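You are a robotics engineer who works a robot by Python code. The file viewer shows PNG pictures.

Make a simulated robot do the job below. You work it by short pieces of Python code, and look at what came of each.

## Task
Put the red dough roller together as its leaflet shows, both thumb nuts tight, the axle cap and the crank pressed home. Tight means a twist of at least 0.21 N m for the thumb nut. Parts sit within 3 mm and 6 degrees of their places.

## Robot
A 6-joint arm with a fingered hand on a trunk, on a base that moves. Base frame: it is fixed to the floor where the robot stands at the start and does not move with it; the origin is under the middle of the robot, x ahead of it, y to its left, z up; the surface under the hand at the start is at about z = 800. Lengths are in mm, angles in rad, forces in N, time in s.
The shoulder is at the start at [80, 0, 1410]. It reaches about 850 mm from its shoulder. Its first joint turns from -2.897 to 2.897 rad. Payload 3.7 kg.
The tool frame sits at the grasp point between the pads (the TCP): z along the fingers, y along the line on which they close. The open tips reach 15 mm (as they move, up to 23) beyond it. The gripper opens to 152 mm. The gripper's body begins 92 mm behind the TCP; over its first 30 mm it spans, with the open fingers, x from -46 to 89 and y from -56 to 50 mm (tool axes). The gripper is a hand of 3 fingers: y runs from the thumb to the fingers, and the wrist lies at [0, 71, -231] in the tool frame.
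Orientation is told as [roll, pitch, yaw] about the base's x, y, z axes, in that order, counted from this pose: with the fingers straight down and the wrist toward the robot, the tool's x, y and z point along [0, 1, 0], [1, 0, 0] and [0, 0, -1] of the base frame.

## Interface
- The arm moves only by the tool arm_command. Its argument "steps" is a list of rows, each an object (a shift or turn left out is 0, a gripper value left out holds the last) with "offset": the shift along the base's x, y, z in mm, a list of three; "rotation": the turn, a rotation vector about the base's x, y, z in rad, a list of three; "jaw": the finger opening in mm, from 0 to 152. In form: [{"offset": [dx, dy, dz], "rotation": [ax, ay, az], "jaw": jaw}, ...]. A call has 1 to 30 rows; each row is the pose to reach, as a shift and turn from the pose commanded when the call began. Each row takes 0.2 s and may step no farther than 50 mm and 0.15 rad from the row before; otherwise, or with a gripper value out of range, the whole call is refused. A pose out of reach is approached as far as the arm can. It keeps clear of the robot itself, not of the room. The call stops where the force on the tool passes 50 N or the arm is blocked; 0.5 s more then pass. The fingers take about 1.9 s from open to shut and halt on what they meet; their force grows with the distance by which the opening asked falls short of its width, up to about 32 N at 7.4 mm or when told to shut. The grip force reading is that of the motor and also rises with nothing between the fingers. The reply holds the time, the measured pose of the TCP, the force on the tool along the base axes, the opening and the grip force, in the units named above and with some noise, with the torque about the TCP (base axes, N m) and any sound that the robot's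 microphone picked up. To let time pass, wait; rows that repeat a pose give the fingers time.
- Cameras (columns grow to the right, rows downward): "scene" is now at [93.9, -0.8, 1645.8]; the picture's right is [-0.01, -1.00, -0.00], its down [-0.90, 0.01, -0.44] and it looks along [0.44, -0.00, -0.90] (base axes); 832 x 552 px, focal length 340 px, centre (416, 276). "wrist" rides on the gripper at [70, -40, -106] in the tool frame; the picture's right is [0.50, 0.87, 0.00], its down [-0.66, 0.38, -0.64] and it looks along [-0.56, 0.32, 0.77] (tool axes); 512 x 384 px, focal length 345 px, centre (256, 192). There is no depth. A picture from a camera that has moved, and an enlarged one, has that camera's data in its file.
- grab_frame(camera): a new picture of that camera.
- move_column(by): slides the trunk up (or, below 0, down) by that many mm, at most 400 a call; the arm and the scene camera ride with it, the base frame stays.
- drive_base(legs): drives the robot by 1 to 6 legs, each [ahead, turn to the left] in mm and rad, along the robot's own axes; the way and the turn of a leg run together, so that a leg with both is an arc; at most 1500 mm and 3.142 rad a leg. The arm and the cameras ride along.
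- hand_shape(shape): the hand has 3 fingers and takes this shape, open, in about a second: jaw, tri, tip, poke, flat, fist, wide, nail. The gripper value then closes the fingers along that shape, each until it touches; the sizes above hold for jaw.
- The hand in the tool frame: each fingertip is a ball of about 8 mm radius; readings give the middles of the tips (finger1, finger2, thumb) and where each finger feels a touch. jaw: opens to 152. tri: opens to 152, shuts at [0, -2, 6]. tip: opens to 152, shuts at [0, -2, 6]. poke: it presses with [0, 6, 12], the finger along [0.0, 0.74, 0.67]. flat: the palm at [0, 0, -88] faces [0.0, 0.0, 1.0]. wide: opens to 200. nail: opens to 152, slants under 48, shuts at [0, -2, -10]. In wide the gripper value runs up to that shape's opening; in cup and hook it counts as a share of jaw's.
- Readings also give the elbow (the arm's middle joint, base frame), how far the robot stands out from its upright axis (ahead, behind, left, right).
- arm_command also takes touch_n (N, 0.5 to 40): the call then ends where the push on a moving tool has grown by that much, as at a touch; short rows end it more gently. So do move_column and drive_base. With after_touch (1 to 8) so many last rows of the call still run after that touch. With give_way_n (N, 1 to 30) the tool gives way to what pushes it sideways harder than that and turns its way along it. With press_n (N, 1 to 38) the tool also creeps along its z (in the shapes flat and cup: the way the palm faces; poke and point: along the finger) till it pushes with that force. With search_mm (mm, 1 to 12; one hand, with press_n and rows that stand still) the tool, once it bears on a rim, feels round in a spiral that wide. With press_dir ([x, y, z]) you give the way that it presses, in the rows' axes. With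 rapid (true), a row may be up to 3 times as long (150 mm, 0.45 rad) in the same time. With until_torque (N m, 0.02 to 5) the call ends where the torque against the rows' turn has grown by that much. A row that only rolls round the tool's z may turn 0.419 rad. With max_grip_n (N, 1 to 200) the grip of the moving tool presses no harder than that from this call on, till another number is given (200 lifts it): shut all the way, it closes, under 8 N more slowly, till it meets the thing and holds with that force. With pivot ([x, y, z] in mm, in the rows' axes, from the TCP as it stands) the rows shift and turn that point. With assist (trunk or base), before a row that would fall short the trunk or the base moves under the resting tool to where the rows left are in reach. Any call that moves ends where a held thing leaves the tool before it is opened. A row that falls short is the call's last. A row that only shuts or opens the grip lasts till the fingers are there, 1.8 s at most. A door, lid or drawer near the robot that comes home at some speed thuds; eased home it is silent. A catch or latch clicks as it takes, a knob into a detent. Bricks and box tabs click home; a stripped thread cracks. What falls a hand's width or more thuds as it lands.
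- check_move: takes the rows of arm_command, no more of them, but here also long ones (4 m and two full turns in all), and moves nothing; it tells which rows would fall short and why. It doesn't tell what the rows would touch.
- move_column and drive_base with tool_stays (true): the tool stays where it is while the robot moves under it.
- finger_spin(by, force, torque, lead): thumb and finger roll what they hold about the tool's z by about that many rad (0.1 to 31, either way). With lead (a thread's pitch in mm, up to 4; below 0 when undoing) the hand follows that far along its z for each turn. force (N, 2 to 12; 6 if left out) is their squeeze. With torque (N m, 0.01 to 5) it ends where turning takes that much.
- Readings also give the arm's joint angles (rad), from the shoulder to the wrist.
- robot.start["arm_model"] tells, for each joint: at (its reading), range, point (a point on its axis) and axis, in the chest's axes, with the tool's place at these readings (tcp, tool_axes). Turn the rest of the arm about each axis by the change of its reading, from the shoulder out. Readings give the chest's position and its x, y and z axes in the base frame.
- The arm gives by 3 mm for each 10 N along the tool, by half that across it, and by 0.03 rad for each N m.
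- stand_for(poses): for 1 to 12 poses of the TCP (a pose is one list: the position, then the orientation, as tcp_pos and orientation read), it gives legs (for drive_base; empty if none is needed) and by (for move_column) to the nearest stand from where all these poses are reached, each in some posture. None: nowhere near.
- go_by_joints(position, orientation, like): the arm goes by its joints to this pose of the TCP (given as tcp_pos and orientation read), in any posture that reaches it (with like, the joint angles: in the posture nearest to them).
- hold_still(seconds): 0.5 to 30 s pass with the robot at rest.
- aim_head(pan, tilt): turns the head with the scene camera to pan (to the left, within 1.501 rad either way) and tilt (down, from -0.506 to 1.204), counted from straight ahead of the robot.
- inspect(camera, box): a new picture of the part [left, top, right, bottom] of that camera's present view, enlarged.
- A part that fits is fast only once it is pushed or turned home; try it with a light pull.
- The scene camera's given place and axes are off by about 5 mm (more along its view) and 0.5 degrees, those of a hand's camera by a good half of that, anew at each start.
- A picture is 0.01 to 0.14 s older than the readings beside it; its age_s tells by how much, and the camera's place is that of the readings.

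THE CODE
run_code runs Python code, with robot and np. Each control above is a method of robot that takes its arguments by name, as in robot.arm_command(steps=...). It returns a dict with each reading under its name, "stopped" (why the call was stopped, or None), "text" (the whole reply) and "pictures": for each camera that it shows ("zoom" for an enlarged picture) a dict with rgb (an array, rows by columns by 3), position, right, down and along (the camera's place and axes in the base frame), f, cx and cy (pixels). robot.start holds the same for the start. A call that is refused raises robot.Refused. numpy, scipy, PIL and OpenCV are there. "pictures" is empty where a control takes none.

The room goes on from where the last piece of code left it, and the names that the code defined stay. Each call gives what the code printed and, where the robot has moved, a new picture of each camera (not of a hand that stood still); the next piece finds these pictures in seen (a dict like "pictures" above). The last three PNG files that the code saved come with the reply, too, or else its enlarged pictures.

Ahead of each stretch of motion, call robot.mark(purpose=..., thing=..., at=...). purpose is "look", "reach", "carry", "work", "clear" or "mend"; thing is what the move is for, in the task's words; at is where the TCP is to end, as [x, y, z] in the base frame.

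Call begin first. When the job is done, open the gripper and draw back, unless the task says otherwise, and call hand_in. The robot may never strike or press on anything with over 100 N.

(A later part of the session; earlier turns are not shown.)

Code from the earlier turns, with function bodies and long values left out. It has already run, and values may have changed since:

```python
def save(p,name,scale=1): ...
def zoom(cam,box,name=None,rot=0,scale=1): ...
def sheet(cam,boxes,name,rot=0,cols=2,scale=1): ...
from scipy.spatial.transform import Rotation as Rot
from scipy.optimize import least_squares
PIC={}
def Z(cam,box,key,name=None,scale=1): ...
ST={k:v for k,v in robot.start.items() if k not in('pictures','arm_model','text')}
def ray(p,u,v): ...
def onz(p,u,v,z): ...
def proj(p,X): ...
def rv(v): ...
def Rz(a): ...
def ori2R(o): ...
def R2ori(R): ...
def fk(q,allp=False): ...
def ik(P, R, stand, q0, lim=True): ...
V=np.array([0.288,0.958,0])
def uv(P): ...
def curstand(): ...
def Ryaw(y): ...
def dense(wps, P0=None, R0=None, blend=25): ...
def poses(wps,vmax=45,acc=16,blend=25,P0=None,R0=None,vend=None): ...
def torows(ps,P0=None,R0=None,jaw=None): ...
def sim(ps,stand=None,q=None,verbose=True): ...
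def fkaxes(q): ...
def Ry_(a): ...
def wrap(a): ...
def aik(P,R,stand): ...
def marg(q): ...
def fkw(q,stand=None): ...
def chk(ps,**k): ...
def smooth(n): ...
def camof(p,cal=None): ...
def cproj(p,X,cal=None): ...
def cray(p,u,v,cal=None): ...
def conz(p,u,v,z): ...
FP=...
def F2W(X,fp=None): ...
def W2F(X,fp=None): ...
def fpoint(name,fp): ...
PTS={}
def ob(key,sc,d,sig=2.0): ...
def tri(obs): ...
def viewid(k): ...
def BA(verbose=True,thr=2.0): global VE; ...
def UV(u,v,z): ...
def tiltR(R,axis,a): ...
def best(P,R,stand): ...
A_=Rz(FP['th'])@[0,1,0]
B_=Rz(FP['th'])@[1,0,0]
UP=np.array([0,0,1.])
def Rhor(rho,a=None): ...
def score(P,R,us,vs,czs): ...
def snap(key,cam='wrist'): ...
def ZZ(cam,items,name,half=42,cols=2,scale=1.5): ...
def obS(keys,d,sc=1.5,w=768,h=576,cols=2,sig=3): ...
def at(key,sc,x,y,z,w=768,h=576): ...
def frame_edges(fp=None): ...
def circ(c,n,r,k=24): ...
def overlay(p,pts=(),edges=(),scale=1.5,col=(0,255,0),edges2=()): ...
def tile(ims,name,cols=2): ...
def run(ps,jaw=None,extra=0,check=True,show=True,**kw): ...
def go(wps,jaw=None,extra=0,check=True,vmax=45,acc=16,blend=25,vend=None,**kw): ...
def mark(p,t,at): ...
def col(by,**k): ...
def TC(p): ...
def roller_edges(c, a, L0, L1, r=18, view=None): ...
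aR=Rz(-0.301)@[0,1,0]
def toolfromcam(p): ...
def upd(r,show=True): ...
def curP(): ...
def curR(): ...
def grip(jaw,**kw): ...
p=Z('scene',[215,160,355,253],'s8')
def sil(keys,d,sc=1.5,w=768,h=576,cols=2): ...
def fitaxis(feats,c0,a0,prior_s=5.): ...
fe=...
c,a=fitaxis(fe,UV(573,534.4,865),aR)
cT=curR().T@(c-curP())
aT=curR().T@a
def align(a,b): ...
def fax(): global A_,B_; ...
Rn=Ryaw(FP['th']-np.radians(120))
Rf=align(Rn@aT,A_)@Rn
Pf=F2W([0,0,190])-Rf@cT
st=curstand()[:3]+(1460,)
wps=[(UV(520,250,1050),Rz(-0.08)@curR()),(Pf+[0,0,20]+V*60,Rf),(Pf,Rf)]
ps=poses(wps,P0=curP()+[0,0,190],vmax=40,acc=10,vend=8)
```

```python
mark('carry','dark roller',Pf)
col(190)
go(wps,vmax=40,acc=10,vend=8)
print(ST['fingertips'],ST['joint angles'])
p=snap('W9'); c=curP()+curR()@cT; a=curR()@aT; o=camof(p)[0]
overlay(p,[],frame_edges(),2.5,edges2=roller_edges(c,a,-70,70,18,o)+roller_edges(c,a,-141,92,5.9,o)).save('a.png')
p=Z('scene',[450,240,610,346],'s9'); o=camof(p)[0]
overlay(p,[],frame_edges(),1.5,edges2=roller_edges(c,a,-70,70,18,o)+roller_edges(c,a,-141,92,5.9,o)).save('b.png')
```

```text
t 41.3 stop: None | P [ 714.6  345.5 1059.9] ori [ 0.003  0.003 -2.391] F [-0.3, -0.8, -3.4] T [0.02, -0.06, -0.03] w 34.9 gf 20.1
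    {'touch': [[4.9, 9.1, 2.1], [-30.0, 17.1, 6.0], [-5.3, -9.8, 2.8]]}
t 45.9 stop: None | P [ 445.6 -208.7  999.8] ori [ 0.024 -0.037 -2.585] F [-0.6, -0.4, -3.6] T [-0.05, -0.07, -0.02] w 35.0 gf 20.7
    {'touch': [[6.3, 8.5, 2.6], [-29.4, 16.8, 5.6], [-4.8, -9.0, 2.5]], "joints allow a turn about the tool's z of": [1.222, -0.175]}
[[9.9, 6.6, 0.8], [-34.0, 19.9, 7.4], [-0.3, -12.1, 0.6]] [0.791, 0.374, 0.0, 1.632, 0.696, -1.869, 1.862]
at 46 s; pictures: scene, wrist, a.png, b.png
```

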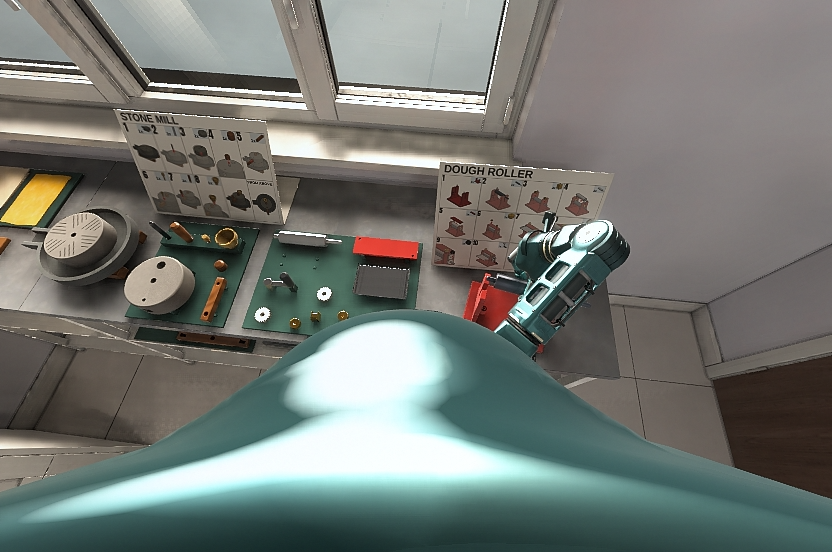

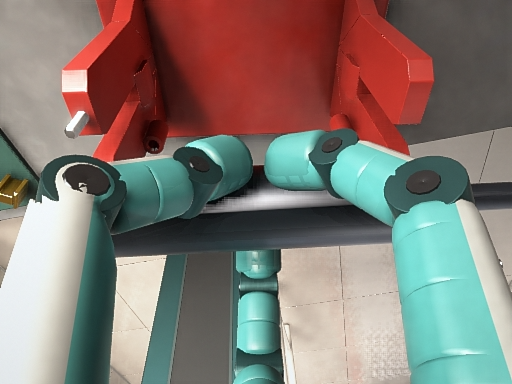

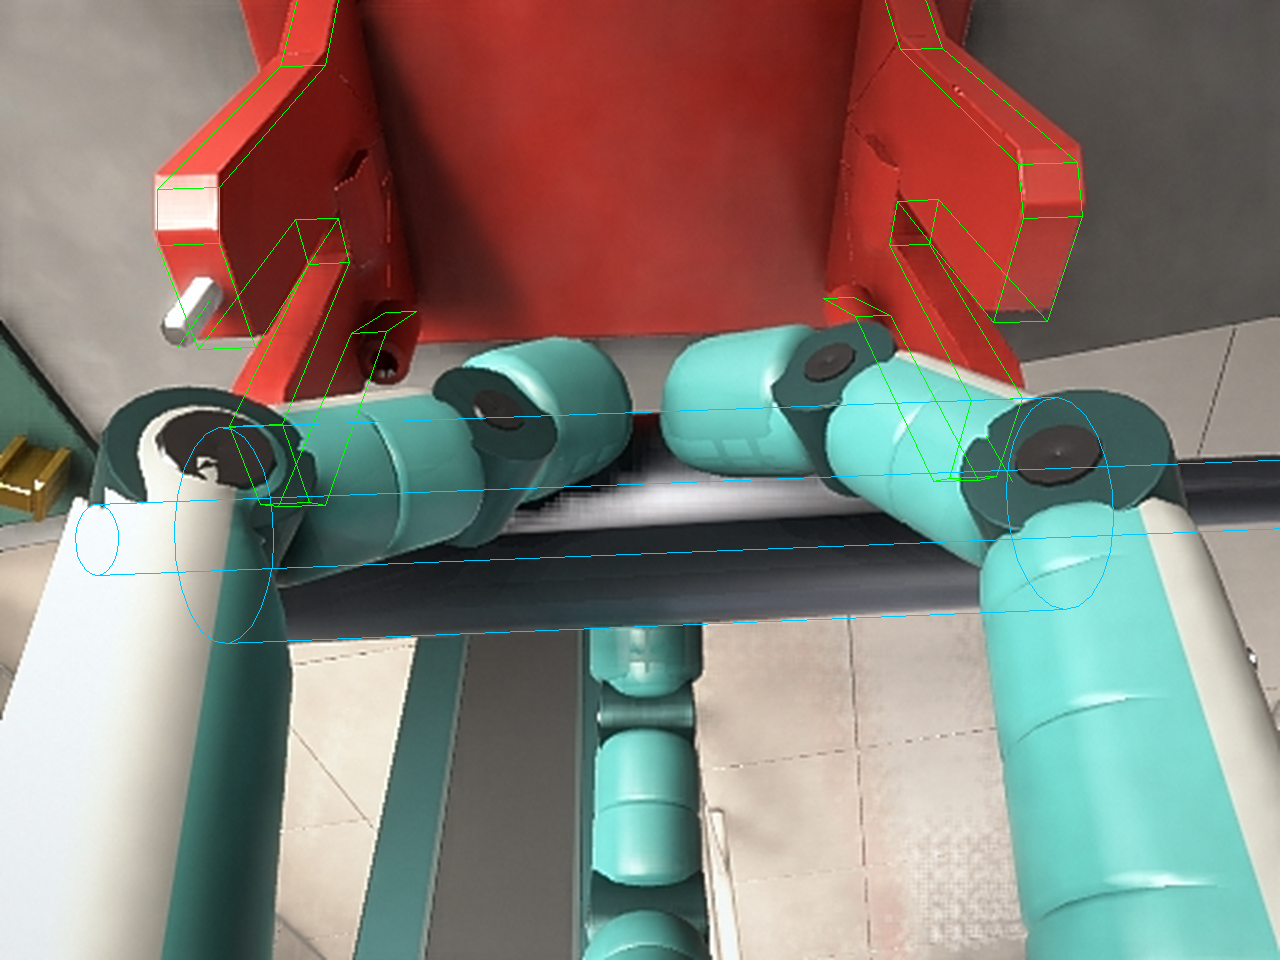

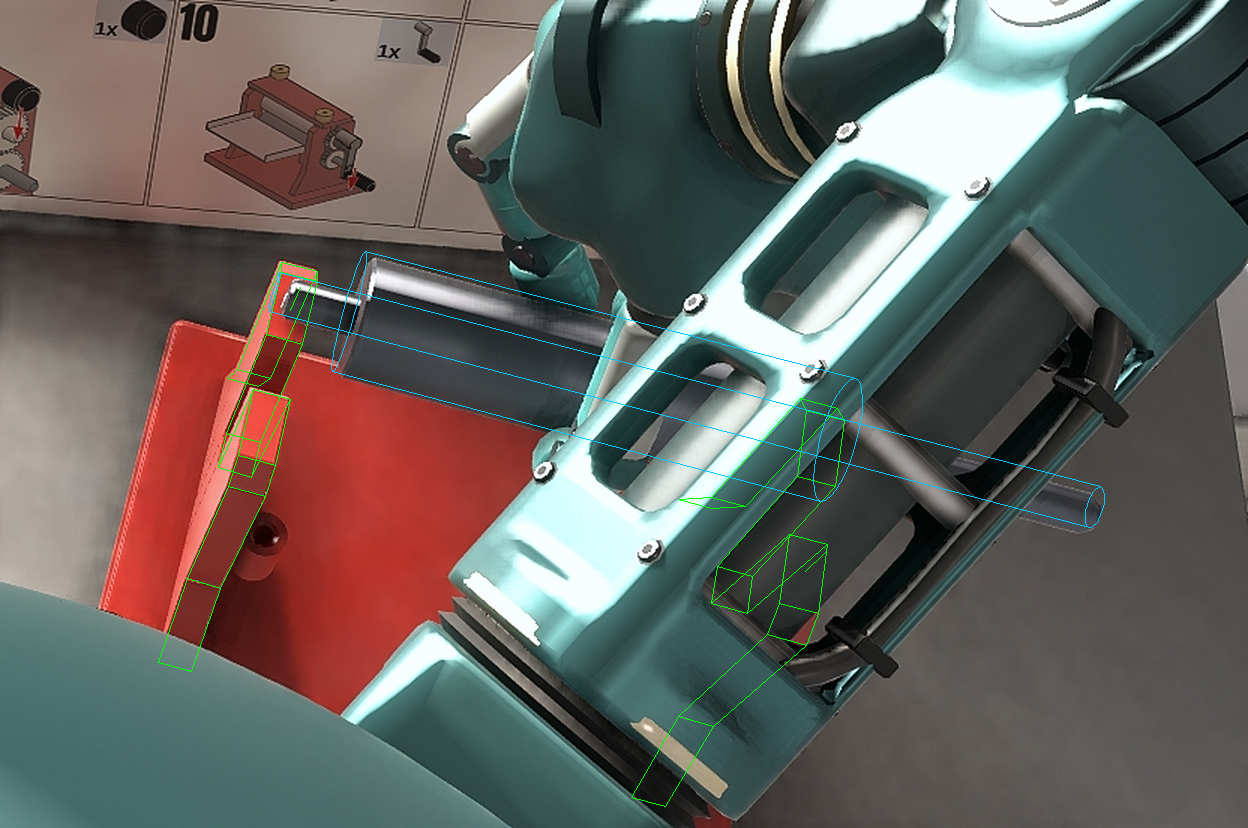

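```python
ZZ('wrist',{'w9_L':(95,105),'w9_R':(405,92),'w9_L2':(140,120),'w9_R2':(365,85)},'a.png',half=50)
ZZ('wrist',{'w9_a':(150,245),'w9_b':(358,238),'w9_c':(470,198),'w9_d':(258,170)},'b.png')
ZZ('scene',{'s9_L':(492,283),'s9_R':(585,303)},'c.png',half=30,scale=1)
```

```text
at 46 s; pictures: a.png, b.png, c.png
```

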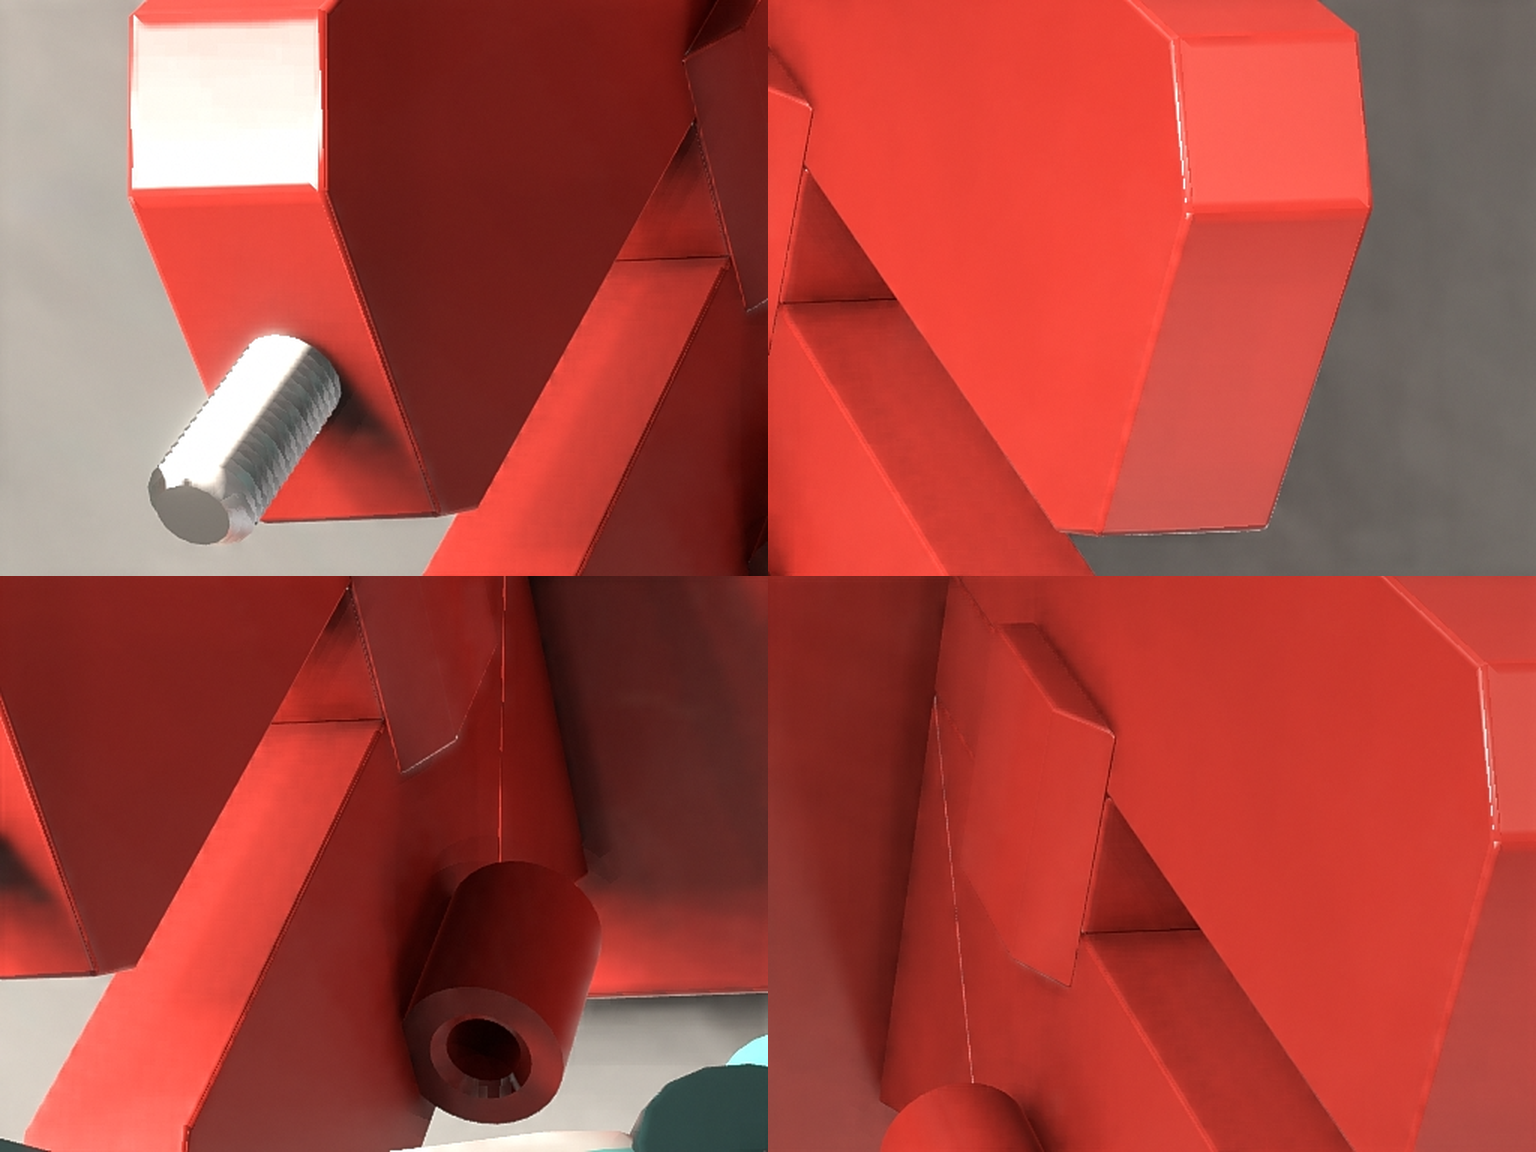

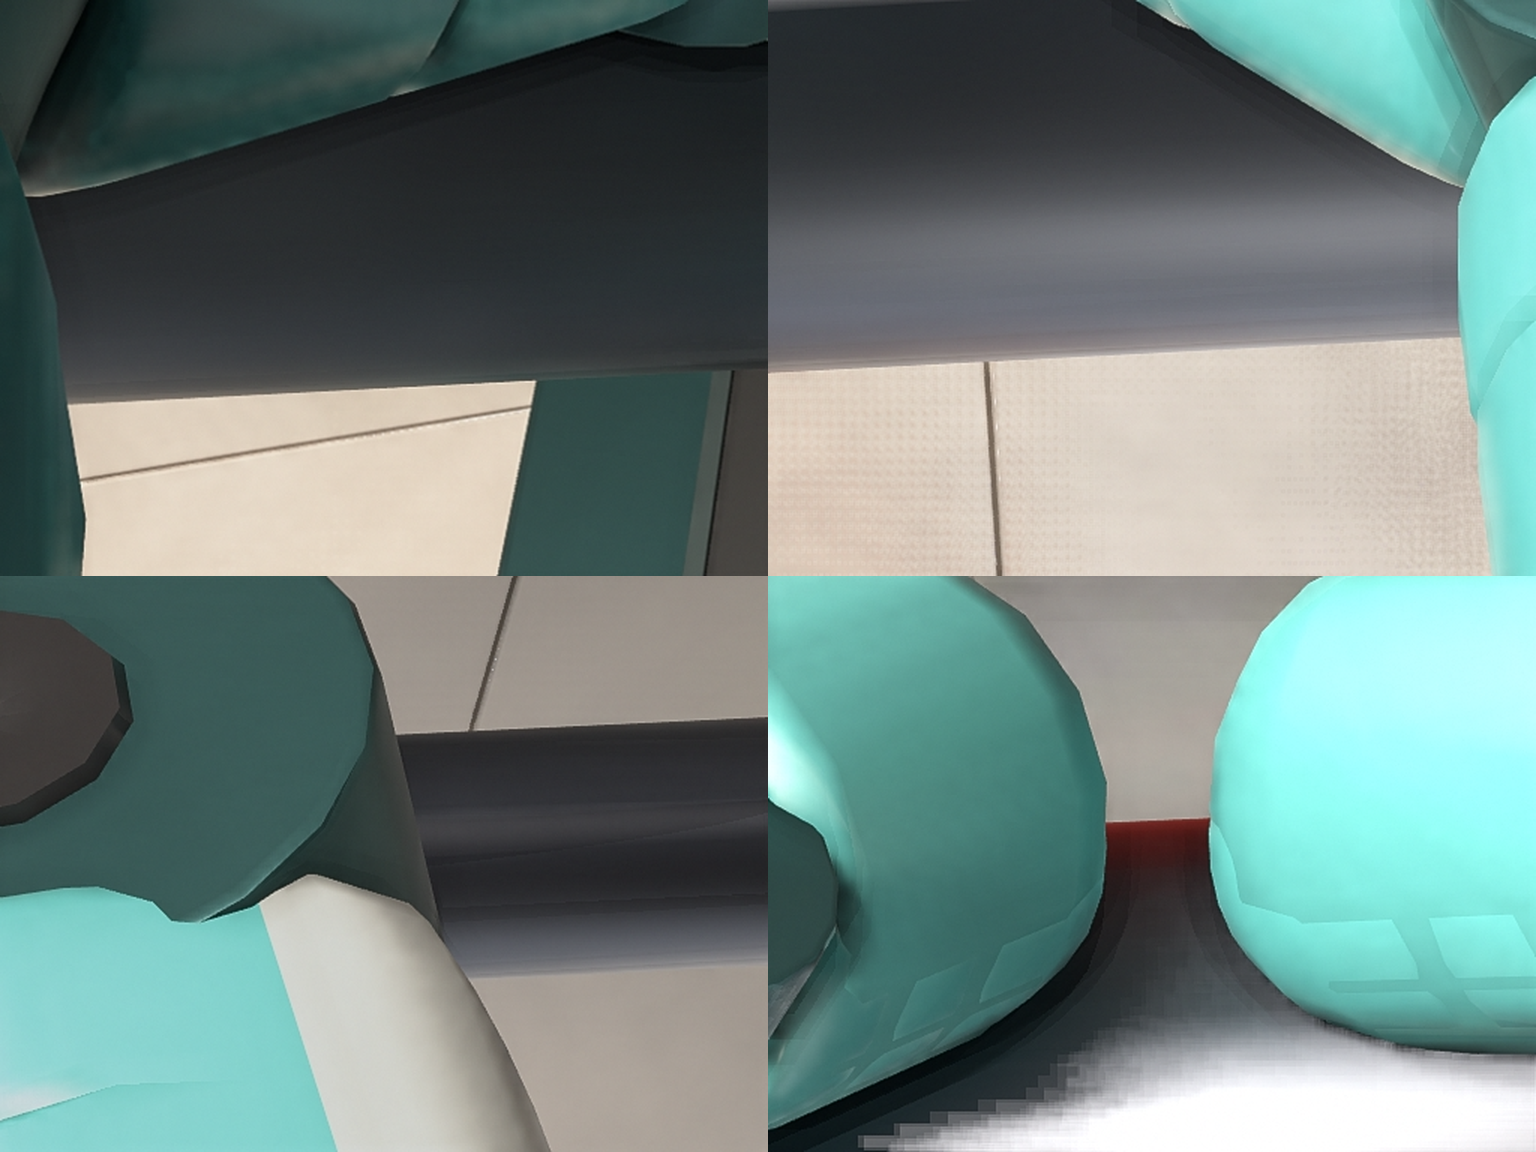

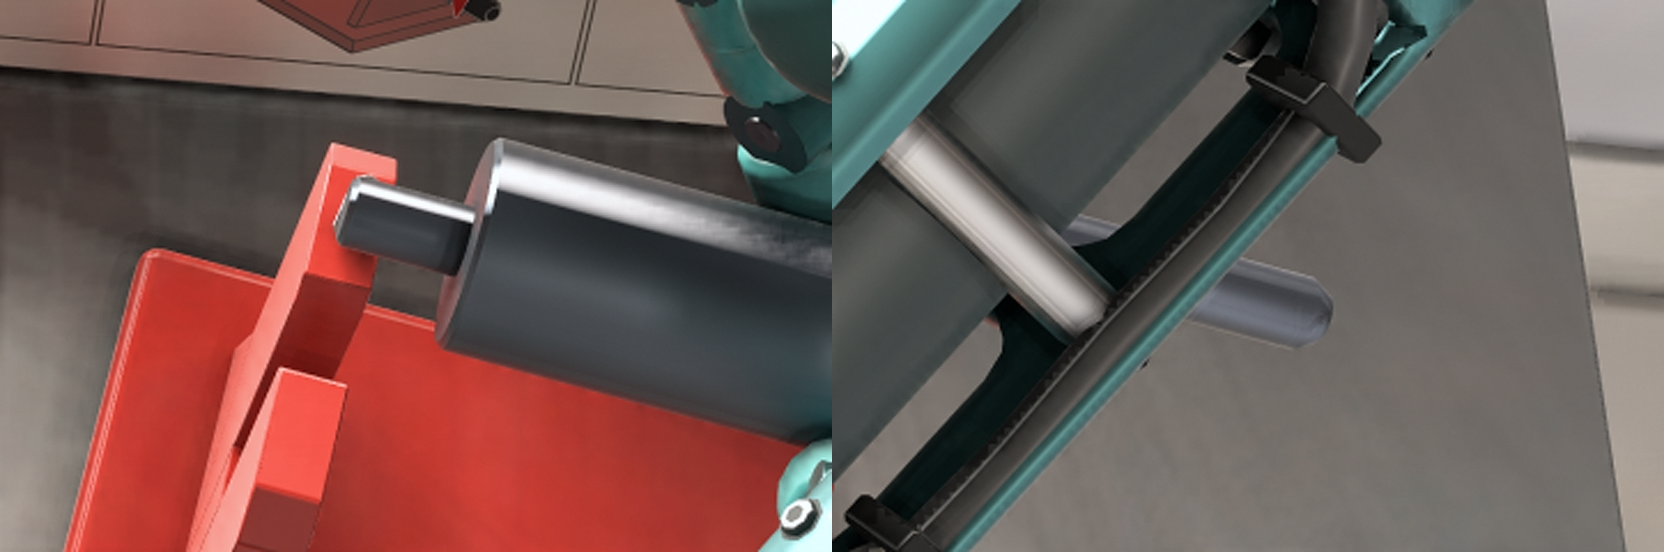

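```python
_fp=fpoint
FP['c2z']=9.
def fpoint(name,fp):
    a=name.split('.')
    if a[2]=='chs':
        sy=1 if a[1]=='L' else -1; return [(1 if a[4]=='f' else -1)*fp['s'],sy*(fp['yi']+(fp['t'] if a[3]=='o' else 0)),fp['H']-fp['c2z']]
    return _fp(name,fp)
obS(['w9_L','w9_R','w9_L2','w9_R2'],[('F.L.ch.o.f',(130,15)),('F.L.ch.i.f',(327,10)),('F.L.top.o.f',(129,196)),('F.L.top.i.f',(328,191)),('F.L.tops.i.f',(440,516)),('F.L.tops.o.f',(262,522)),('F.L.chs.i.f',(478,508)),('F.L.slot.i.f',(694,122)),('F.L.slot.i.n',(729,256)),('F.L.stud',(194,514)),
('F.R.ch.i.f',(1173,38)),('F.R.ch.o.f',(1358,32)),('F.R.top.i.f',(1187,214)),('F.R.top.o.f',(1372,207)),('F.R.tops.i.f',(1100,535)),('F.R.tops.o.f',(1270,528)),('F.R.chs.i.f',(1057,531)),('F.R.slot.i.f',(806,166)),('F.R.slot.i.n',(780,303)),('F.L.sock',(481,1056)),('F.L.chs.i.n',(187,1128))],sig=3)
obS(['s9_L','s9_R'],[('F.L.top.o.n',(255,486)),('F.L.top.i.n',(321,502)),('F.L.tops.o.n',(279,368)),('F.L.tops.i.n',(347,384)),('F.L.tops.o.f',(303,272)),('F.L.tops.i.f',(369,287))],sc=1,w=832,h=552,sig=2.5)
BA(); fax()
for k,v in VE.items(): print(k,v)
fe=sil(['w9_a','w9_b','w9_c','w9_d'],[('sil',18,.1,(80,404)),('sil',18,.1,(530,381)),('sil',18,.1,(780,372)),('sil',18,.1,(1450,337)),('sil',5.9,.1,(400,735)),('sil',5.9,.1,(760,718)),('sil',5.9,.1,(480,978)),('sil',5.9,.1,(760,964)),('sil',18,.1,(1158,820))])
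fe+=sil(['s9_L','s9_R'],[('sil',5.9,.5,(1250,260)),('sil',5.9,.5,(1290,347)),('sil',5.9,.5,(420,191)),('sil',5.9,.5,(400,260)),('sil',18,.5,(520,141)),('sil',18,.5,(470,356)),('pt',70,.7,(463,243))],sc=1,w=832,h=552)
c,a=fitaxis(fe,curP()+curR()@cT,A_); print(W2F(c),a@Rz(FP['th']))
cT=curR().T@(c-curP()); aT=curR().T@a; print(cT,aT)
```

```text
cal {'scene': array([ 1.821, -0.155,  2.912, -4.905, -4.617, -2.754]), 'wrist': array([-0.911, -1.556, -1.244, -1.42 , -5.053,  2.302])} sd [1.266 1.414 1.834 1.545 1.382 1.403 0.58  1.308 1.546 1.231 1.521 1.102]
{'x': (432.5, 0.4), 'y': (-200.1, 0.4), 'z': (807.1, 2.1), 'th': (-0.48, 0.001), 'yi': (75.1, 0.1), 't': (11.5, 0.1), 'hb': (12.2, 0.5), 'H': (144.7, 0.6), 's': (6.5, 0.1), 'zs': (73.2, 0.6), 'wp': (39.8, 0.1), 'c1': (7.9, 0.1), 'c1z': (7.8, 0.2), 'c2': (3.1, 0.1), 'wf': (55.6, 0.2), 'zk': (54.3, 0.7), 'xs': (19.8, 0.2), 'ys': (81.2, 0.2), 'zst': (161.2, 0.7), 'xk': (-31.7, 0.2), 'yk': (68.3, 0.2), 'zsk': (89.9, 0.7), 'c2z': (5.9, 0.3)}
rms 0.5205386710180645 [('s1_frame', 'F.L.top.i.n', array([ 3.1, -0.9])), ('w1_frame', 'F.L.ch.o.n', array([-2.1, -0.9]))]
('scene', np.float64(94.0), np.float64(-1.0), np.float64(1646.0)) [ 0.008 -0.004 -0.023  0.153 -0.288 -0.206]
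('scene', np.float64(173.0), np.float64(96.0), np.float64(1506.0)) [-0.026 -0.012  0.029 -0.057 -0.256 -0.002]
('scene', np.float64(174.0), np.float64(96.0), np.float64(1696.0)) [ 0.03   0.015 -0.001 -0.223  0.429  0.132]
('wrist', np.float64(492.0), np.float64(-206.0), np.float64(1167.0)) [ 0.075  0.04   0.025 -0.296  0.547  0.021]
('wrist', np.float64(519.0), np.float64(-243.0), np.float64(1106.0)) [ 0.014  0.16  -0.085 -1.059 -0.     0.599]
('wrist', np.float64(623.0), np.float64(286.0), np.float64(1167.0)) [-0.145 -0.054  0.025  0.232 -0.812  0.04 ]
('wrist', np.float64(717.0), np.float64(276.0), np.float64(1168.0)) [ 0.185 -0.126  0.074  0.734  1.014 -0.014]
('wrist', np.float64(718.0), np.float64(271.0), np.float64(1168.0)) [-0.178  0.03  -0.104 -0.249 -1.541 -0.232]
('wrist', np.float64(790.0), np.float64(322.0), np.float64(1007.0)) [ 0.032 -0.071  0.053  0.482  0.277 -0.254]
res [-0.2 -0.1 -0.5 -0.8 -0.   0.2  0.4  0.2 -1.3  0.2 -0.5  0.3 -0.4  0.3 -0.4  0.4 -0.1  0.2 -0.5 -0.1 -0.1 -0.  -0.   0. ] sd [0.344 0.621 0.132 0.002 0.002]
[ -1.181  -3.23  190.997] [-0.     1.     0.012]
[-13.63    9.888   1.823] [-0.508 -0.86  -0.056]
at 46 s; pictures: none, as the robot has not moved
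```

```python
def partF():
    c=curP()+curR()@cT; a=curR()@aT; return W2F(c).round(2),(a@Rz(FP['th'])).round(4)
def target(cF,aW=None,R=None):
    R=curR() if R is None else R
    R=align(R@aT,A_ if aW is None else aW)@R; return F2W(cF)-R@cT,R
mark('carry','dark roller',target([0,0,79.5])[0])
go([target([0,0,157])],vmax=14,acc=7,vend=3)
print(partF(),ST['fingertips'])
p=snap('W10'); c=curP()+curR()@cT; a=curR()@aT; o=camof(p)[0]
overlay(p,[],frame_edges(),2.5,edges2=roller_edges(c,a,-70,70,18,o)+roller_edges(c,a,-141,90,5.9,o)).save('a.png')
p=Z('scene',[460,250,600,343],'s10'); o=camof(p)[0]
overlay(p,[],frame_edges(),2,edges2=roller_edges(c,a,-70,70,18,o)+roller_edges(c,a,-141,90,5.9,o)).save('b.png')
```

```text
t 47.2 stop: None | P [ 447.5 -206.6  968.2] ori [ 0.023 -0.047 -2.583] F [-0.4, 0.1, -3.8] T [0.01, -0.09, 0.01] w 35.0 gf 19.7
    {'touch': [[5.6, 9.0, 2.9], [-29.4, 16.7, 6.0], [-4.7, -9.0, 2.1]], "joints allow a turn about the tool's z of": [1.222, -0.349]}
(array([ -0.44,  -0.51, 159.48]), array([-0.002,  1.   ,  0.004])) [[9.9, 6.6, 0.8], [-34.0, 19.9, 7.4], [-0.3, -12.1, 0.6]]
at 47 s; pictures: scene, wrist, a.png, b.png
```

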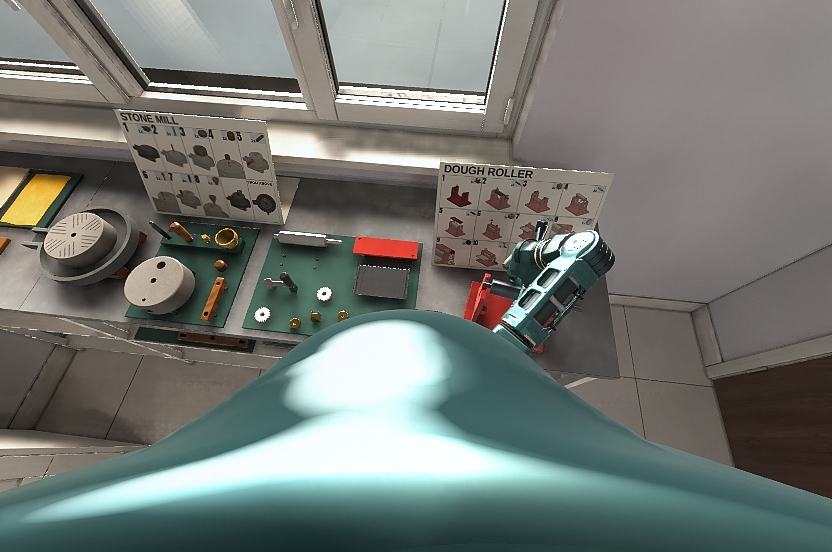

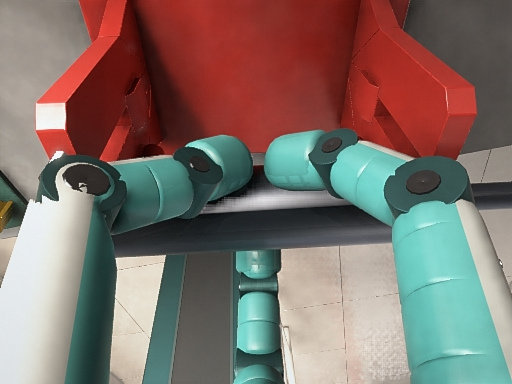

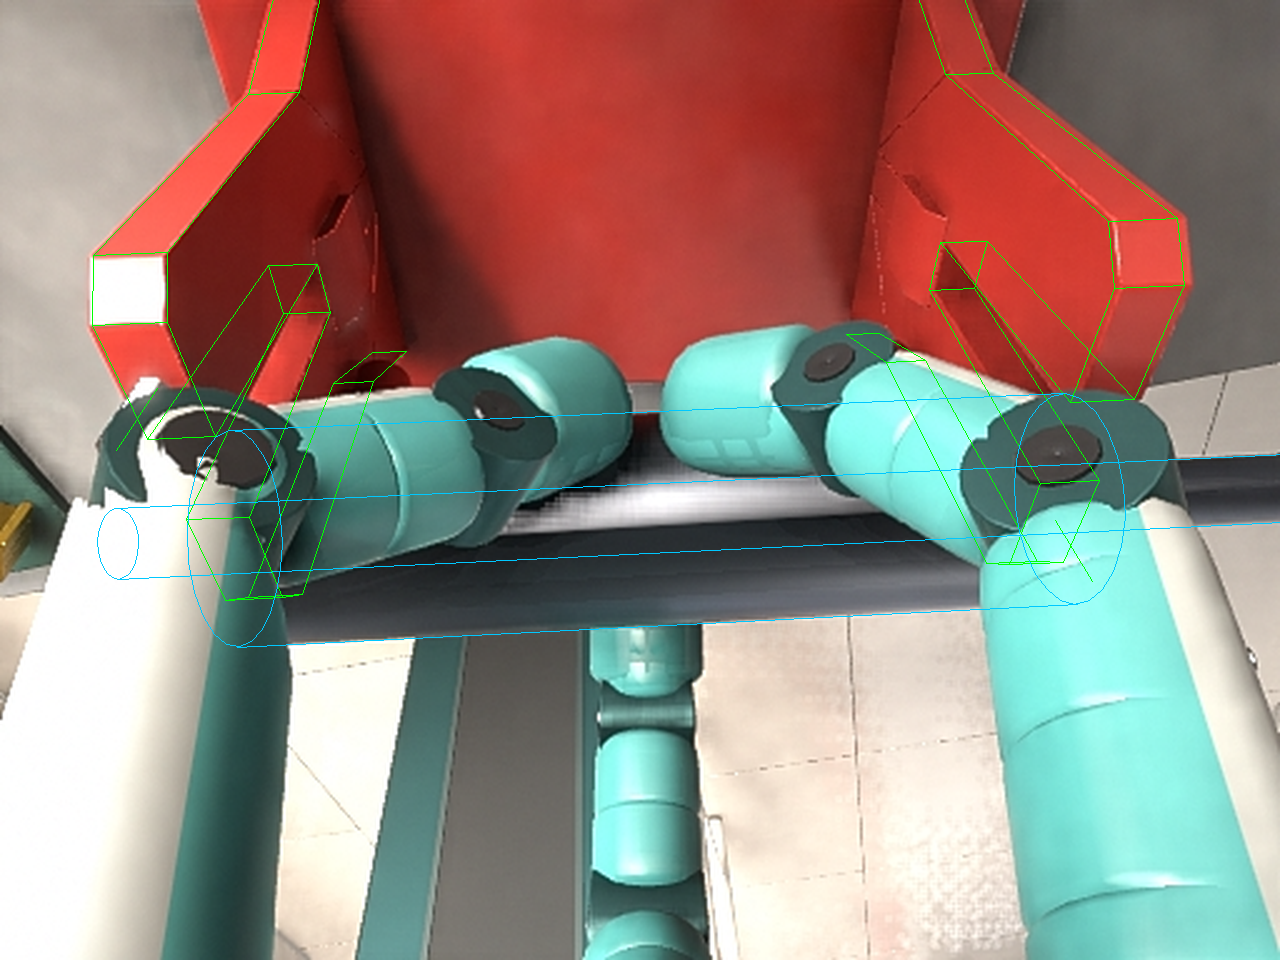

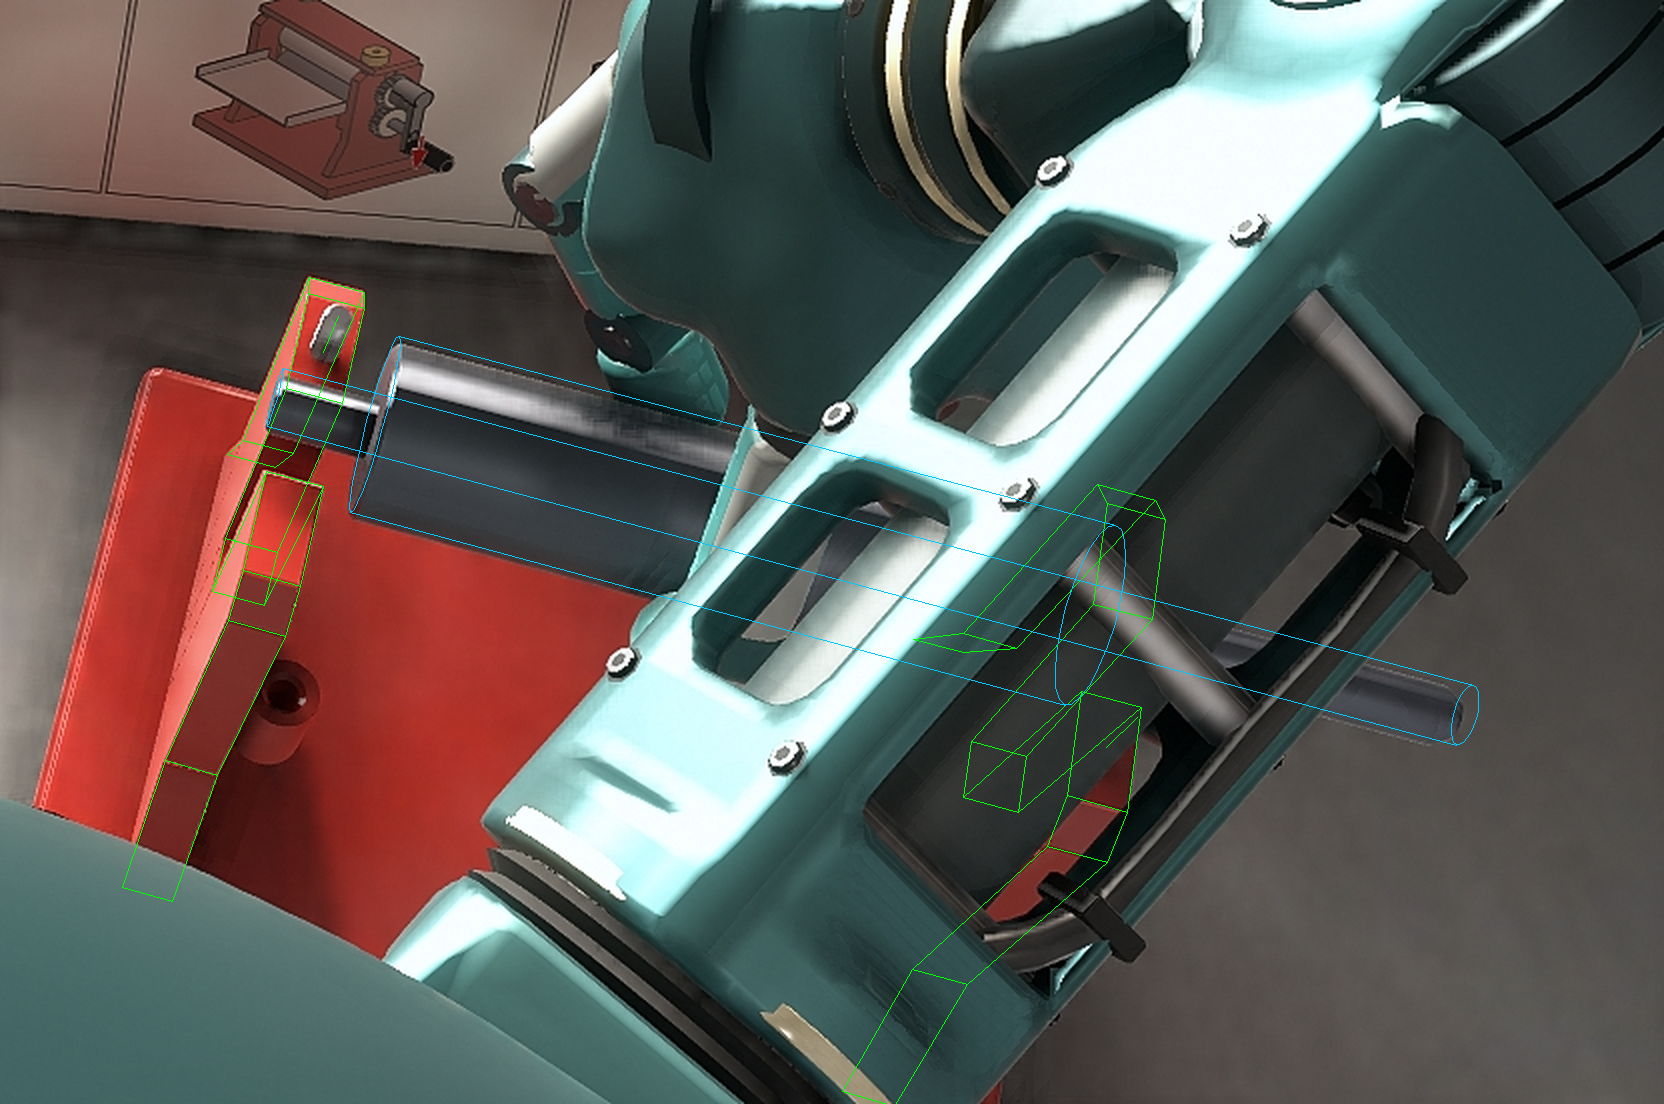

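```python
def line(P1,R1=None,step=5.):
    P0=curP();R0=curR();R1=R0 if R1 is None else R1; w=Rot.from_matrix(R1@R0.T).as_rotvec()
    n=min(28,max(1,int(np.ceil(max(np.linalg.norm(P1-P0)/step,np.linalg.norm(w)/0.05)))))
    return [(P0+(P1-P0)*k/n,rv(w*k/n)@R0) for k in range(1,n+1)]
P1,R1=target([0,-0.5,76.5])
r=run(line(P1,R1,5),touch_n=5)
print(partF(),ST['fingertips'])
```

```text
t 51.3 stop: stopped in row 17: the force on the tool changed by as much as was asked; the commanded pose now lies on the row's line, as far along as the tool got | P [ 447.5 -208.2  889.4] ori [ 0.023 -0.048 -2.584] F [0.4, -0.5, -4.2] T [-0.03, -0.09, -0.03] w 35.6 gf 20.1
    {'touch': [[4.9, 7.6, 4.0], [-29.5, 17.3, 5.7], [-5.5, -8.9, 0.9]], "joints allow a turn about the tool's z of": [1.222, -4.712], 'stopped in row 17': "the force on the tool changed by as much as was asked; the commanded pose now lies on the row's line, as far along as the tool got"}
(array([ 0.33, -1.95, 80.67]), array([-0.001,  1.   ,  0.003])) [[9.9, 6.6, 0.8], [-34.0, 19.9, 7.4], [0.6, -10.5, 1.2]]
at 51 s; pictures: scene, wrist
```

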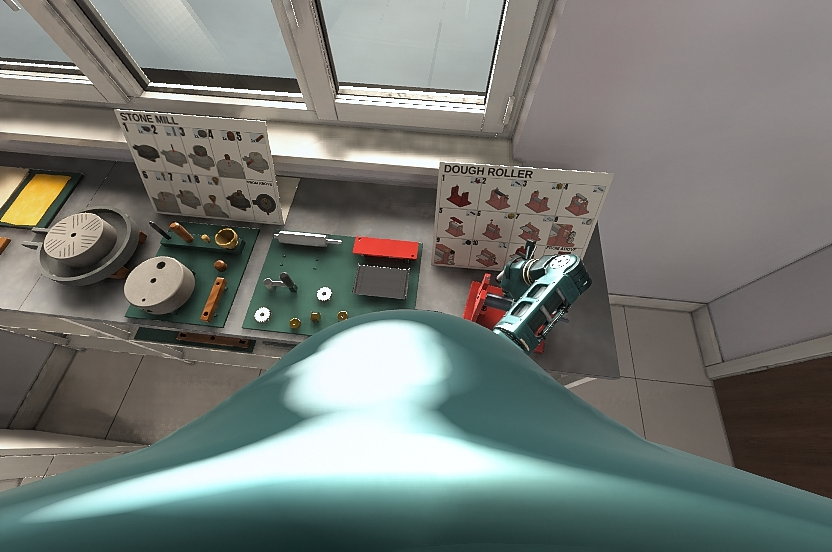

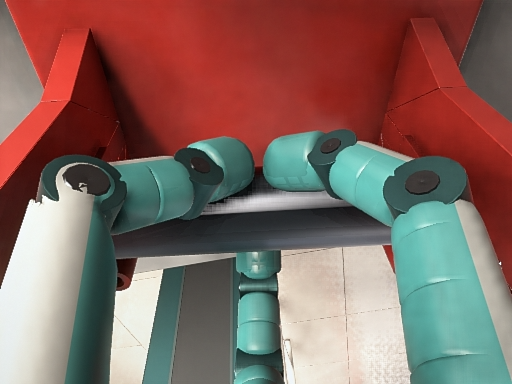

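```python
for n in ('gear1','gear2','hub','nut1','nut2','blk1','blk2','cap','matNL','holeL','holeR'): print(n,PTS[n],uv(PTS[n]))
z=PTS['blk2'][2]
b=[conz(PIC['w1_blk2'],x/1.4,y/1.4,z) for x,y in ((277,262),(432,354),(212,350),(366,433))]
print(np.array(b)); 
d=(b[1]-b[0])+(b[3]-b[2]); yb2=np.arctan2(d[1],d[0]); print('blk2 yaw',yb2,np.degrees(yb2))
z=PTS['blk1'][2]
b=[at('w2_nb',1.5,x,y,z) for x,y in ((528,800),(531,942),(662,793),(662,937))]
d=(b[0]-b[1])+(b[2]-b[3]); yb1=np.arctan2(d[1],d[0]); print('blk1 yaw',yb1,np.degrees(yb1),np.array(b))
LONE={'thumb':np.array([0,-1.,0]),'f1':np.array([.866,.5,0]),'f2':np.array([-.866,.5,0])}
for t in (0,0.15,0.3):
  for cz in (1400,1460,1480):
    st=curstand()[:3]+(cz,); out=[]
    R=rv(-(Rz(yb1)@[0,1,0])*t)@Ryaw(yb1-np.pi/2); q=best(PTS['blk1'],R,st); out.append(None if q is None else round(marg(q),2))
    R=rv(-A_*t)@Ryaw(FP['th']-np.pi/2)
    for z in (200,110): q=best(F2W([0,69,z]),R,st); out.append(None if q is None else round(marg(q),2))
    R=rv(-(Rz(yb2)@[0,1,0])*t)@Ryaw(yb2-np.radians(150)); q=best(PTS['blk2'],R,st); out.append(None if q is None else round(marg(q),2))
    R=rv(-A_*t)@Ryaw(FP['th']-np.radians(150))
    for z in (200,110): q=best(F2W([0,-69,z]),R,st); out.append(None if q is None else round(marg(q),2))
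    print(t,cz,out)
```

```text
gear1 [554.8   447.404 822.853] [402.646 588.395 822.853]
gear2 [585.078 278.838 822.725] [480.199 435.629 822.725]
hub [636.67  423.993 849.692] [487.82  589.547 849.692]
nut1 [511.83  360.601 827.427] [386.48  492.863 827.427]
nut2 [508.814 233.924 827.356] [420.074 370.638 827.356]
blk1 [520.53  305.827 837.286] [410.59  442.895 837.286]
blk2 [433.023  78.041 836.547] [392.36  199.473 836.547]
cap [490.374 136.805 827.76 ] [430.378 272.287 827.76 ]
matNL [533.158 507.035 810.127] [364.74  639.289 810.127]
holeL [733.488 159.899 839.994] [656.63  364.428 839.994]
holeR [647.752  17.009 839.129] [615.647 202.847 839.129]
[[435.284  92.471 836.547]
 [447.213  74.694 836.547]
 [421.424  82.507 836.547]
 [433.823  65.481 836.547]]
blk2 yaw -0.9607253732916081 -55.04550916073969
blk1 yaw -0.24675364244882897 -14.137942291798055 [[532.686 311.868 837.286]
 [512.698 316.948 837.286]
 [528.856 295.923 837.286]
 [508.617 300.977 837.286]]
0 1400 [np.float64(0.73), np.float64(-0.26), np.float64(-0.06), np.float64(0.39), np.float64(0.16), np.float64(0.4)]
0 1460 [np.float64(0.93), np.float64(-0.13), np.float64(0.11), np.float64(0.49), np.float64(0.31), np.float64(0.57)]
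0 1480 [np.float64(1.0), np.float64(-0.08), np.float64(0.17), np.float64(0.53), np.float64(0.37), np.float64(0.63)]
0.15 1400 [np.float64(0.84), np.float64(-0.2), np.float64(0.01), np.float64(0.59), np.float64(0.25), np.float64(0.48)]
0.15 1460 [np.float64(1.0), np.float64(-0.07), np.float64(0.17), np.float64(0.75), np.float64(0.4), np.float64(0.64)]
0.15 1480 [np.float64(1.06), np.float64(-0.02), np.float64(0.23), np.float64(0.81), np.float64(0.45), np.float64(0.7)]
0.3 1400 [np.float64(0.87), np.float64(-0.12), np.float64(0.09), np.float64(0.63), np.float64(0.35), np.float64(0.56)]
0.3 1460 [np.float64(0.99), np.float64(0.02), np.float64(0.25), np.float64(0.85), np.float64(0.49), np.float64(0.71)]
0.3 1480 [np.float64(1.04), np.float64(0.07), np.float64(0.3), np.float64(0.87), np.float64(0.54), np.float64(0.75)]
at 51 s; pictures: none, as the robot has not moved
```

```python
for y,nm in ((69,'L'),(-93,'R')):
  for t in (0,0.3,0.5):
    for t2 in (0,0.15,0.3):
      st=curstand()[:3]+(1478,); R=rv(-B_*t2)@rv(-A_*t)@Ryaw(FP['th']-np.pi/2)
      print(nm,t,t2,R[:,2]@Rz(FP['th']),[ (lambda q:None if q is None else round(marg(q),2))(best(F2W([0,y,z]),R,st)) for z in (195,178,110)])
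for yaw in (-170,-175,-180,-190,-205):
    for t in (0,0.3,0.6):
        print(yaw,t,[s.round(2) for s in aik(PTS['blk2'],rv(-(Rz(yb2)@[0,1,0])*t)@Ryaw(np.radians(yaw)),curstand())[:2]])
```

```text
L 0 0 [ 0.  0. -1.] [np.float64(-0.08), np.float64(-0.03), np.float64(0.16)]
L 0 0.15 [ 0.    -0.149 -0.989] [np.float64(-0.06), np.float64(-0.01), np.float64(0.2)]
L 0 0.3 [ 0.    -0.296 -0.955] [np.float64(-0.04), np.float64(0.01), np.float64(0.24)]
L 0.3 0 [ 0.296  0.    -0.955] [np.float64(0.07), np.float64(0.12), np.float64(0.3)]
L 0.3 0.15 [ 0.296 -0.143 -0.945] [np.float64(0.1), np.float64(0.15), np.float64(0.36)]
L 0.3 0.3 [ 0.296 -0.282 -0.913] [np.float64(0.13), np.float64(0.19), np.float64(0.42)]
L 0.5 0 [ 0.479 -0.    -0.878] [np.float64(0.21), np.float64(0.25), np.float64(0.42)]
L 0.5 0.15 [ 0.479 -0.131 -0.868] [np.float64(0.25), np.float64(0.3), np.float64(0.5)]
L 0.5 0.3 [ 0.479 -0.259 -0.838] [np.float64(0.29), np.float64(0.35), np.float64(0.57)]
R 0 0 [ 0.  0. -1.] [np.float64(-0.13), np.float64(-0.08), np.float64(0.17)]
R 0 0.15 [ 0.    -0.149 -0.989] [np.float64(-0.12), np.float64(-0.06), np.float64(0.17)]
R 0 0.3 [ 0.    -0.296 -0.955] [np.float64(-0.08), np.float64(-0.03), np.float64(0.21)]
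R 0.3 0 [ 0.296  0.    -0.955] [np.float64(-0.06), np.float64(-0.02), np.float64(0.18)]
R 0.3 0.15 [ 0.296 -0.143 -0.945] [np.float64(-0.03), np.float64(0.02), np.float64(0.23)]
R 0.3 0.3 [ 0.296 -0.282 -0.913] [np.float64(0.02), np.float64(0.07), np.float64(0.3)]
R 0.5 0 [ 0.479 -0.    -0.878] [np.float64(0.01), np.float64(0.05), np.float64(0.23)]
R 0.5 0.15 [ 0.479 -0.131 -0.868] [np.float64(0.06), np.float64(0.1), np.float64(0.3)]
R 0.5 0.3 [ 0.479 -0.259 -0.838] [np.float64(0.12), np.float64(0.17), np.float64(0.38)]
-170 0 [array([-0.02, -0.26,  0.  ,  1.75,  0.29, -0.85,  2.68]), array([-0.02, -0.26,  0.  ,  1.75, -2.85,  0.85, -0.46])]
-170 0.3 [array([-0.31, -0.35,  0.  ,  1.75, -0.3 , -0.57, -3.11]), array([-0.31, -0.35,  0.  ,  1.75,  2.84,  0.57,  0.03])]
-170 0.6 [array([-0.66, -0.36,  0.  ,  1.6 , -1.18, -0.67, -2.28]), array([-0.66, -0.36,  0.  ,  1.6 ,  1.96,  0.67,  0.86])]
-175 0 [array([-0.05, -0.26,  0.  ,  1.76,  0.2 , -0.82,  2.84]), array([-0.05, -0.26,  0.  ,  1.76, -2.95,  0.82, -0.31])]
-175 0.3 [array([-0.35, -0.35,  0.  ,  1.74, -0.45, -0.58, -2.89]), array([-0.35, -0.35,  0.  ,  1.74,  2.69,  0.58,  0.25])]
-175 0.6 [array([-0.7 , -0.35,  0.  ,  1.58, -1.24, -0.74, -2.15]), array([-0.7 , -0.35,  0.  ,  1.58,  1.9 ,  0.74,  0.99])]
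-180 0 [array([-0.08, -0.26,  0.  ,  1.76,  0.09, -0.8 ,  3.  ]), array([-0.08, -0.26,  0.  ,  1.76, -3.05,  0.8 , -0.15])]
-180 0.3 [array([-0.38, -0.35,  0.  ,  1.73, -0.59, -0.62, -2.69]), array([-0.38, -0.35,  0.  ,  1.73,  2.56,  0.62,  0.45])]
-180 0.6 [array([-0.73, -0.34,  0.  ,  1.56, -1.29, -0.82, -2.03]), array([-0.73, -0.34,  0.  ,  1.56,  1.85,  0.82,  1.11])]
-190 0 [array([-0.14, -0.26,  0.  ,  1.76, -0.12, -0.81, -2.96]), array([-0.14, -0.26,  0.  ,  1.76,  3.03,  0.81,  0.18])]
-190 0.3 [array([-0.45, -0.33,  0.  ,  1.71, -0.79, -0.72, -2.35]), array([-0.45, -0.33,  0.  ,  1.71,  2.35,  0.72,  0.79])]
-190 0.6 [array([-0.78, -0.31,  0.  ,  1.52, -1.34, -0.96, -1.83]), array([-0.78, -0.31,  0.  ,  1.52,  1.8 ,  0.96,  1.31])]
-205 0 [array([-0.22, -0.25,  0.  ,  1.75, -0.39, -0.9 , -2.52]), array([-0.22, -0.25,  0.  ,  1.75,  2.75,  0.9 ,  0.63])]
-205 0.3 [array([-0.53, -0.3 ,  0.  ,  1.68, -0.96, -0.92, -1.98]), array([-0.53, -0.3 ,  0.  ,  1.68,  2.19,  0.92,  1.16])]
-205 0.6 [array([-0.83, -0.26,  0.  ,  1.45, -1.36, -1.18, -1.59]), array([-0.83, -0.26,  0.  ,  1.45,  1.78,  1.18,  1.55])]
at 51 s; pictures: none, as the robot has not moved
```

```python
def mg(P,R,st):
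    s=aik(P,R,st)
    return None if not s else (round(float(marg(s[0])),2),round(float(s[0][3]),2),round(float(s[0][6]),1))
s0=curstand()
for dh in (0.4,0.5,0.65):
    st=(s0[0],s0[1],s0[2]+dh,1476); print('dh',dh)
    R=rv(-A_*0.28)@Ryaw(FP['th']-np.pi/2)
    print(' slots',[mg(F2W([0,y,z]),R,st) for y in (69,-93) for z in (200,180,112)])
    print(' blocks',[mg(PTS[n],rv(-(Rz(y)@[0,1,0])*0.28)@Ryaw(y-np.pi/2),st[:3]+(cz,)) for n,y in (('blk1',yb1),('blk2',yb2)) for cz in (1476,1400)])
    print(' light',[mg(UV(657,535,836),tiltR(Ryaw(-2.395),-V,t),st[:3]+(cz,)) for t in (0.15,0.3) for cz in (1250,1300)])
    print(' centre',[mg(F2W([12,0,z]),Ryaw(FP['th']-np.radians(120)),st) for z in (195,120)],'plate',[mg(UV(648,283,840),Ryaw(-2.395),st[:3]+(cz,)) for cz in (1300,1350)])
```

```text
dh 0.4
 slots [(0.03, 1.74, 1.3), (0.08, 1.68, 1.3), (0.26, 1.45, 1.1), (-0.05, 1.26, 1.0), (0.0, 1.2, 0.9), (0.22, 0.88, 0.7)]
 blocks [(1.13, 1.34, 1.9), (0.89, 1.68, 2.0), (0.85, 1.69, 2.0), (0.56, 2.01, 2.1)]
 light [(0.48, 0.68, 2.5), None, (0.45, 0.93, 2.5), (0.52, 0.7, 2.5)]
 centre [(0.17, 1.45, 1.8), (0.38, 1.19, 1.6)] plate [(0.65, 1.12, 2.2), (0.82, 0.92, 2.1)]
dh 0.5
 slots [(0.03, 1.71, 1.3), (0.08, 1.65, 1.3), (0.26, 1.41, 1.1), (-0.04, 1.22, 0.9), (0.02, 1.14, 0.9), (0.25, 0.81, 0.7)]
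 blocks [(1.16, 1.35, 1.8), (0.88, 1.68, 2.0), (0.86, 1.68, 1.9), (0.56, 2.0, 2.1)]
 light [(0.49, 0.68, 2.5), None, (0.47, 0.93, 2.5), (0.54, 0.7, 2.5)]
 centre [(0.18, 1.41, 1.7), (0.39, 1.14, 1.6)] plate [(0.66, 1.09, 2.2), (0.82, 0.89, 2.1)]
dh 0.65
 slots [(0.04, 1.66, 1.3), (0.09, 1.6, 1.3), (0.27, 1.36, 1.1), (-0.01, 1.14, 0.9), (0.05, 1.06, 0.9), (0.3, 0.68, 0.7)]
 blocks [(1.14, 1.35, 1.8), (0.88, 1.68, 2.0), (0.88, 1.67, 1.9), (0.58, 1.99, 2.0)]
 light [(0.52, 0.65, 2.5), None, (0.5, 0.92, 2.5), (0.58, 0.68, 2.4)]
 centre [(0.2, 1.35, 1.7), (0.42, 1.07, 1.5)] plate [(0.67, 1.04, 2.2), (0.79, 0.82, 2.0)]
at 51 s; pictures: none, as the robot has not moved
```

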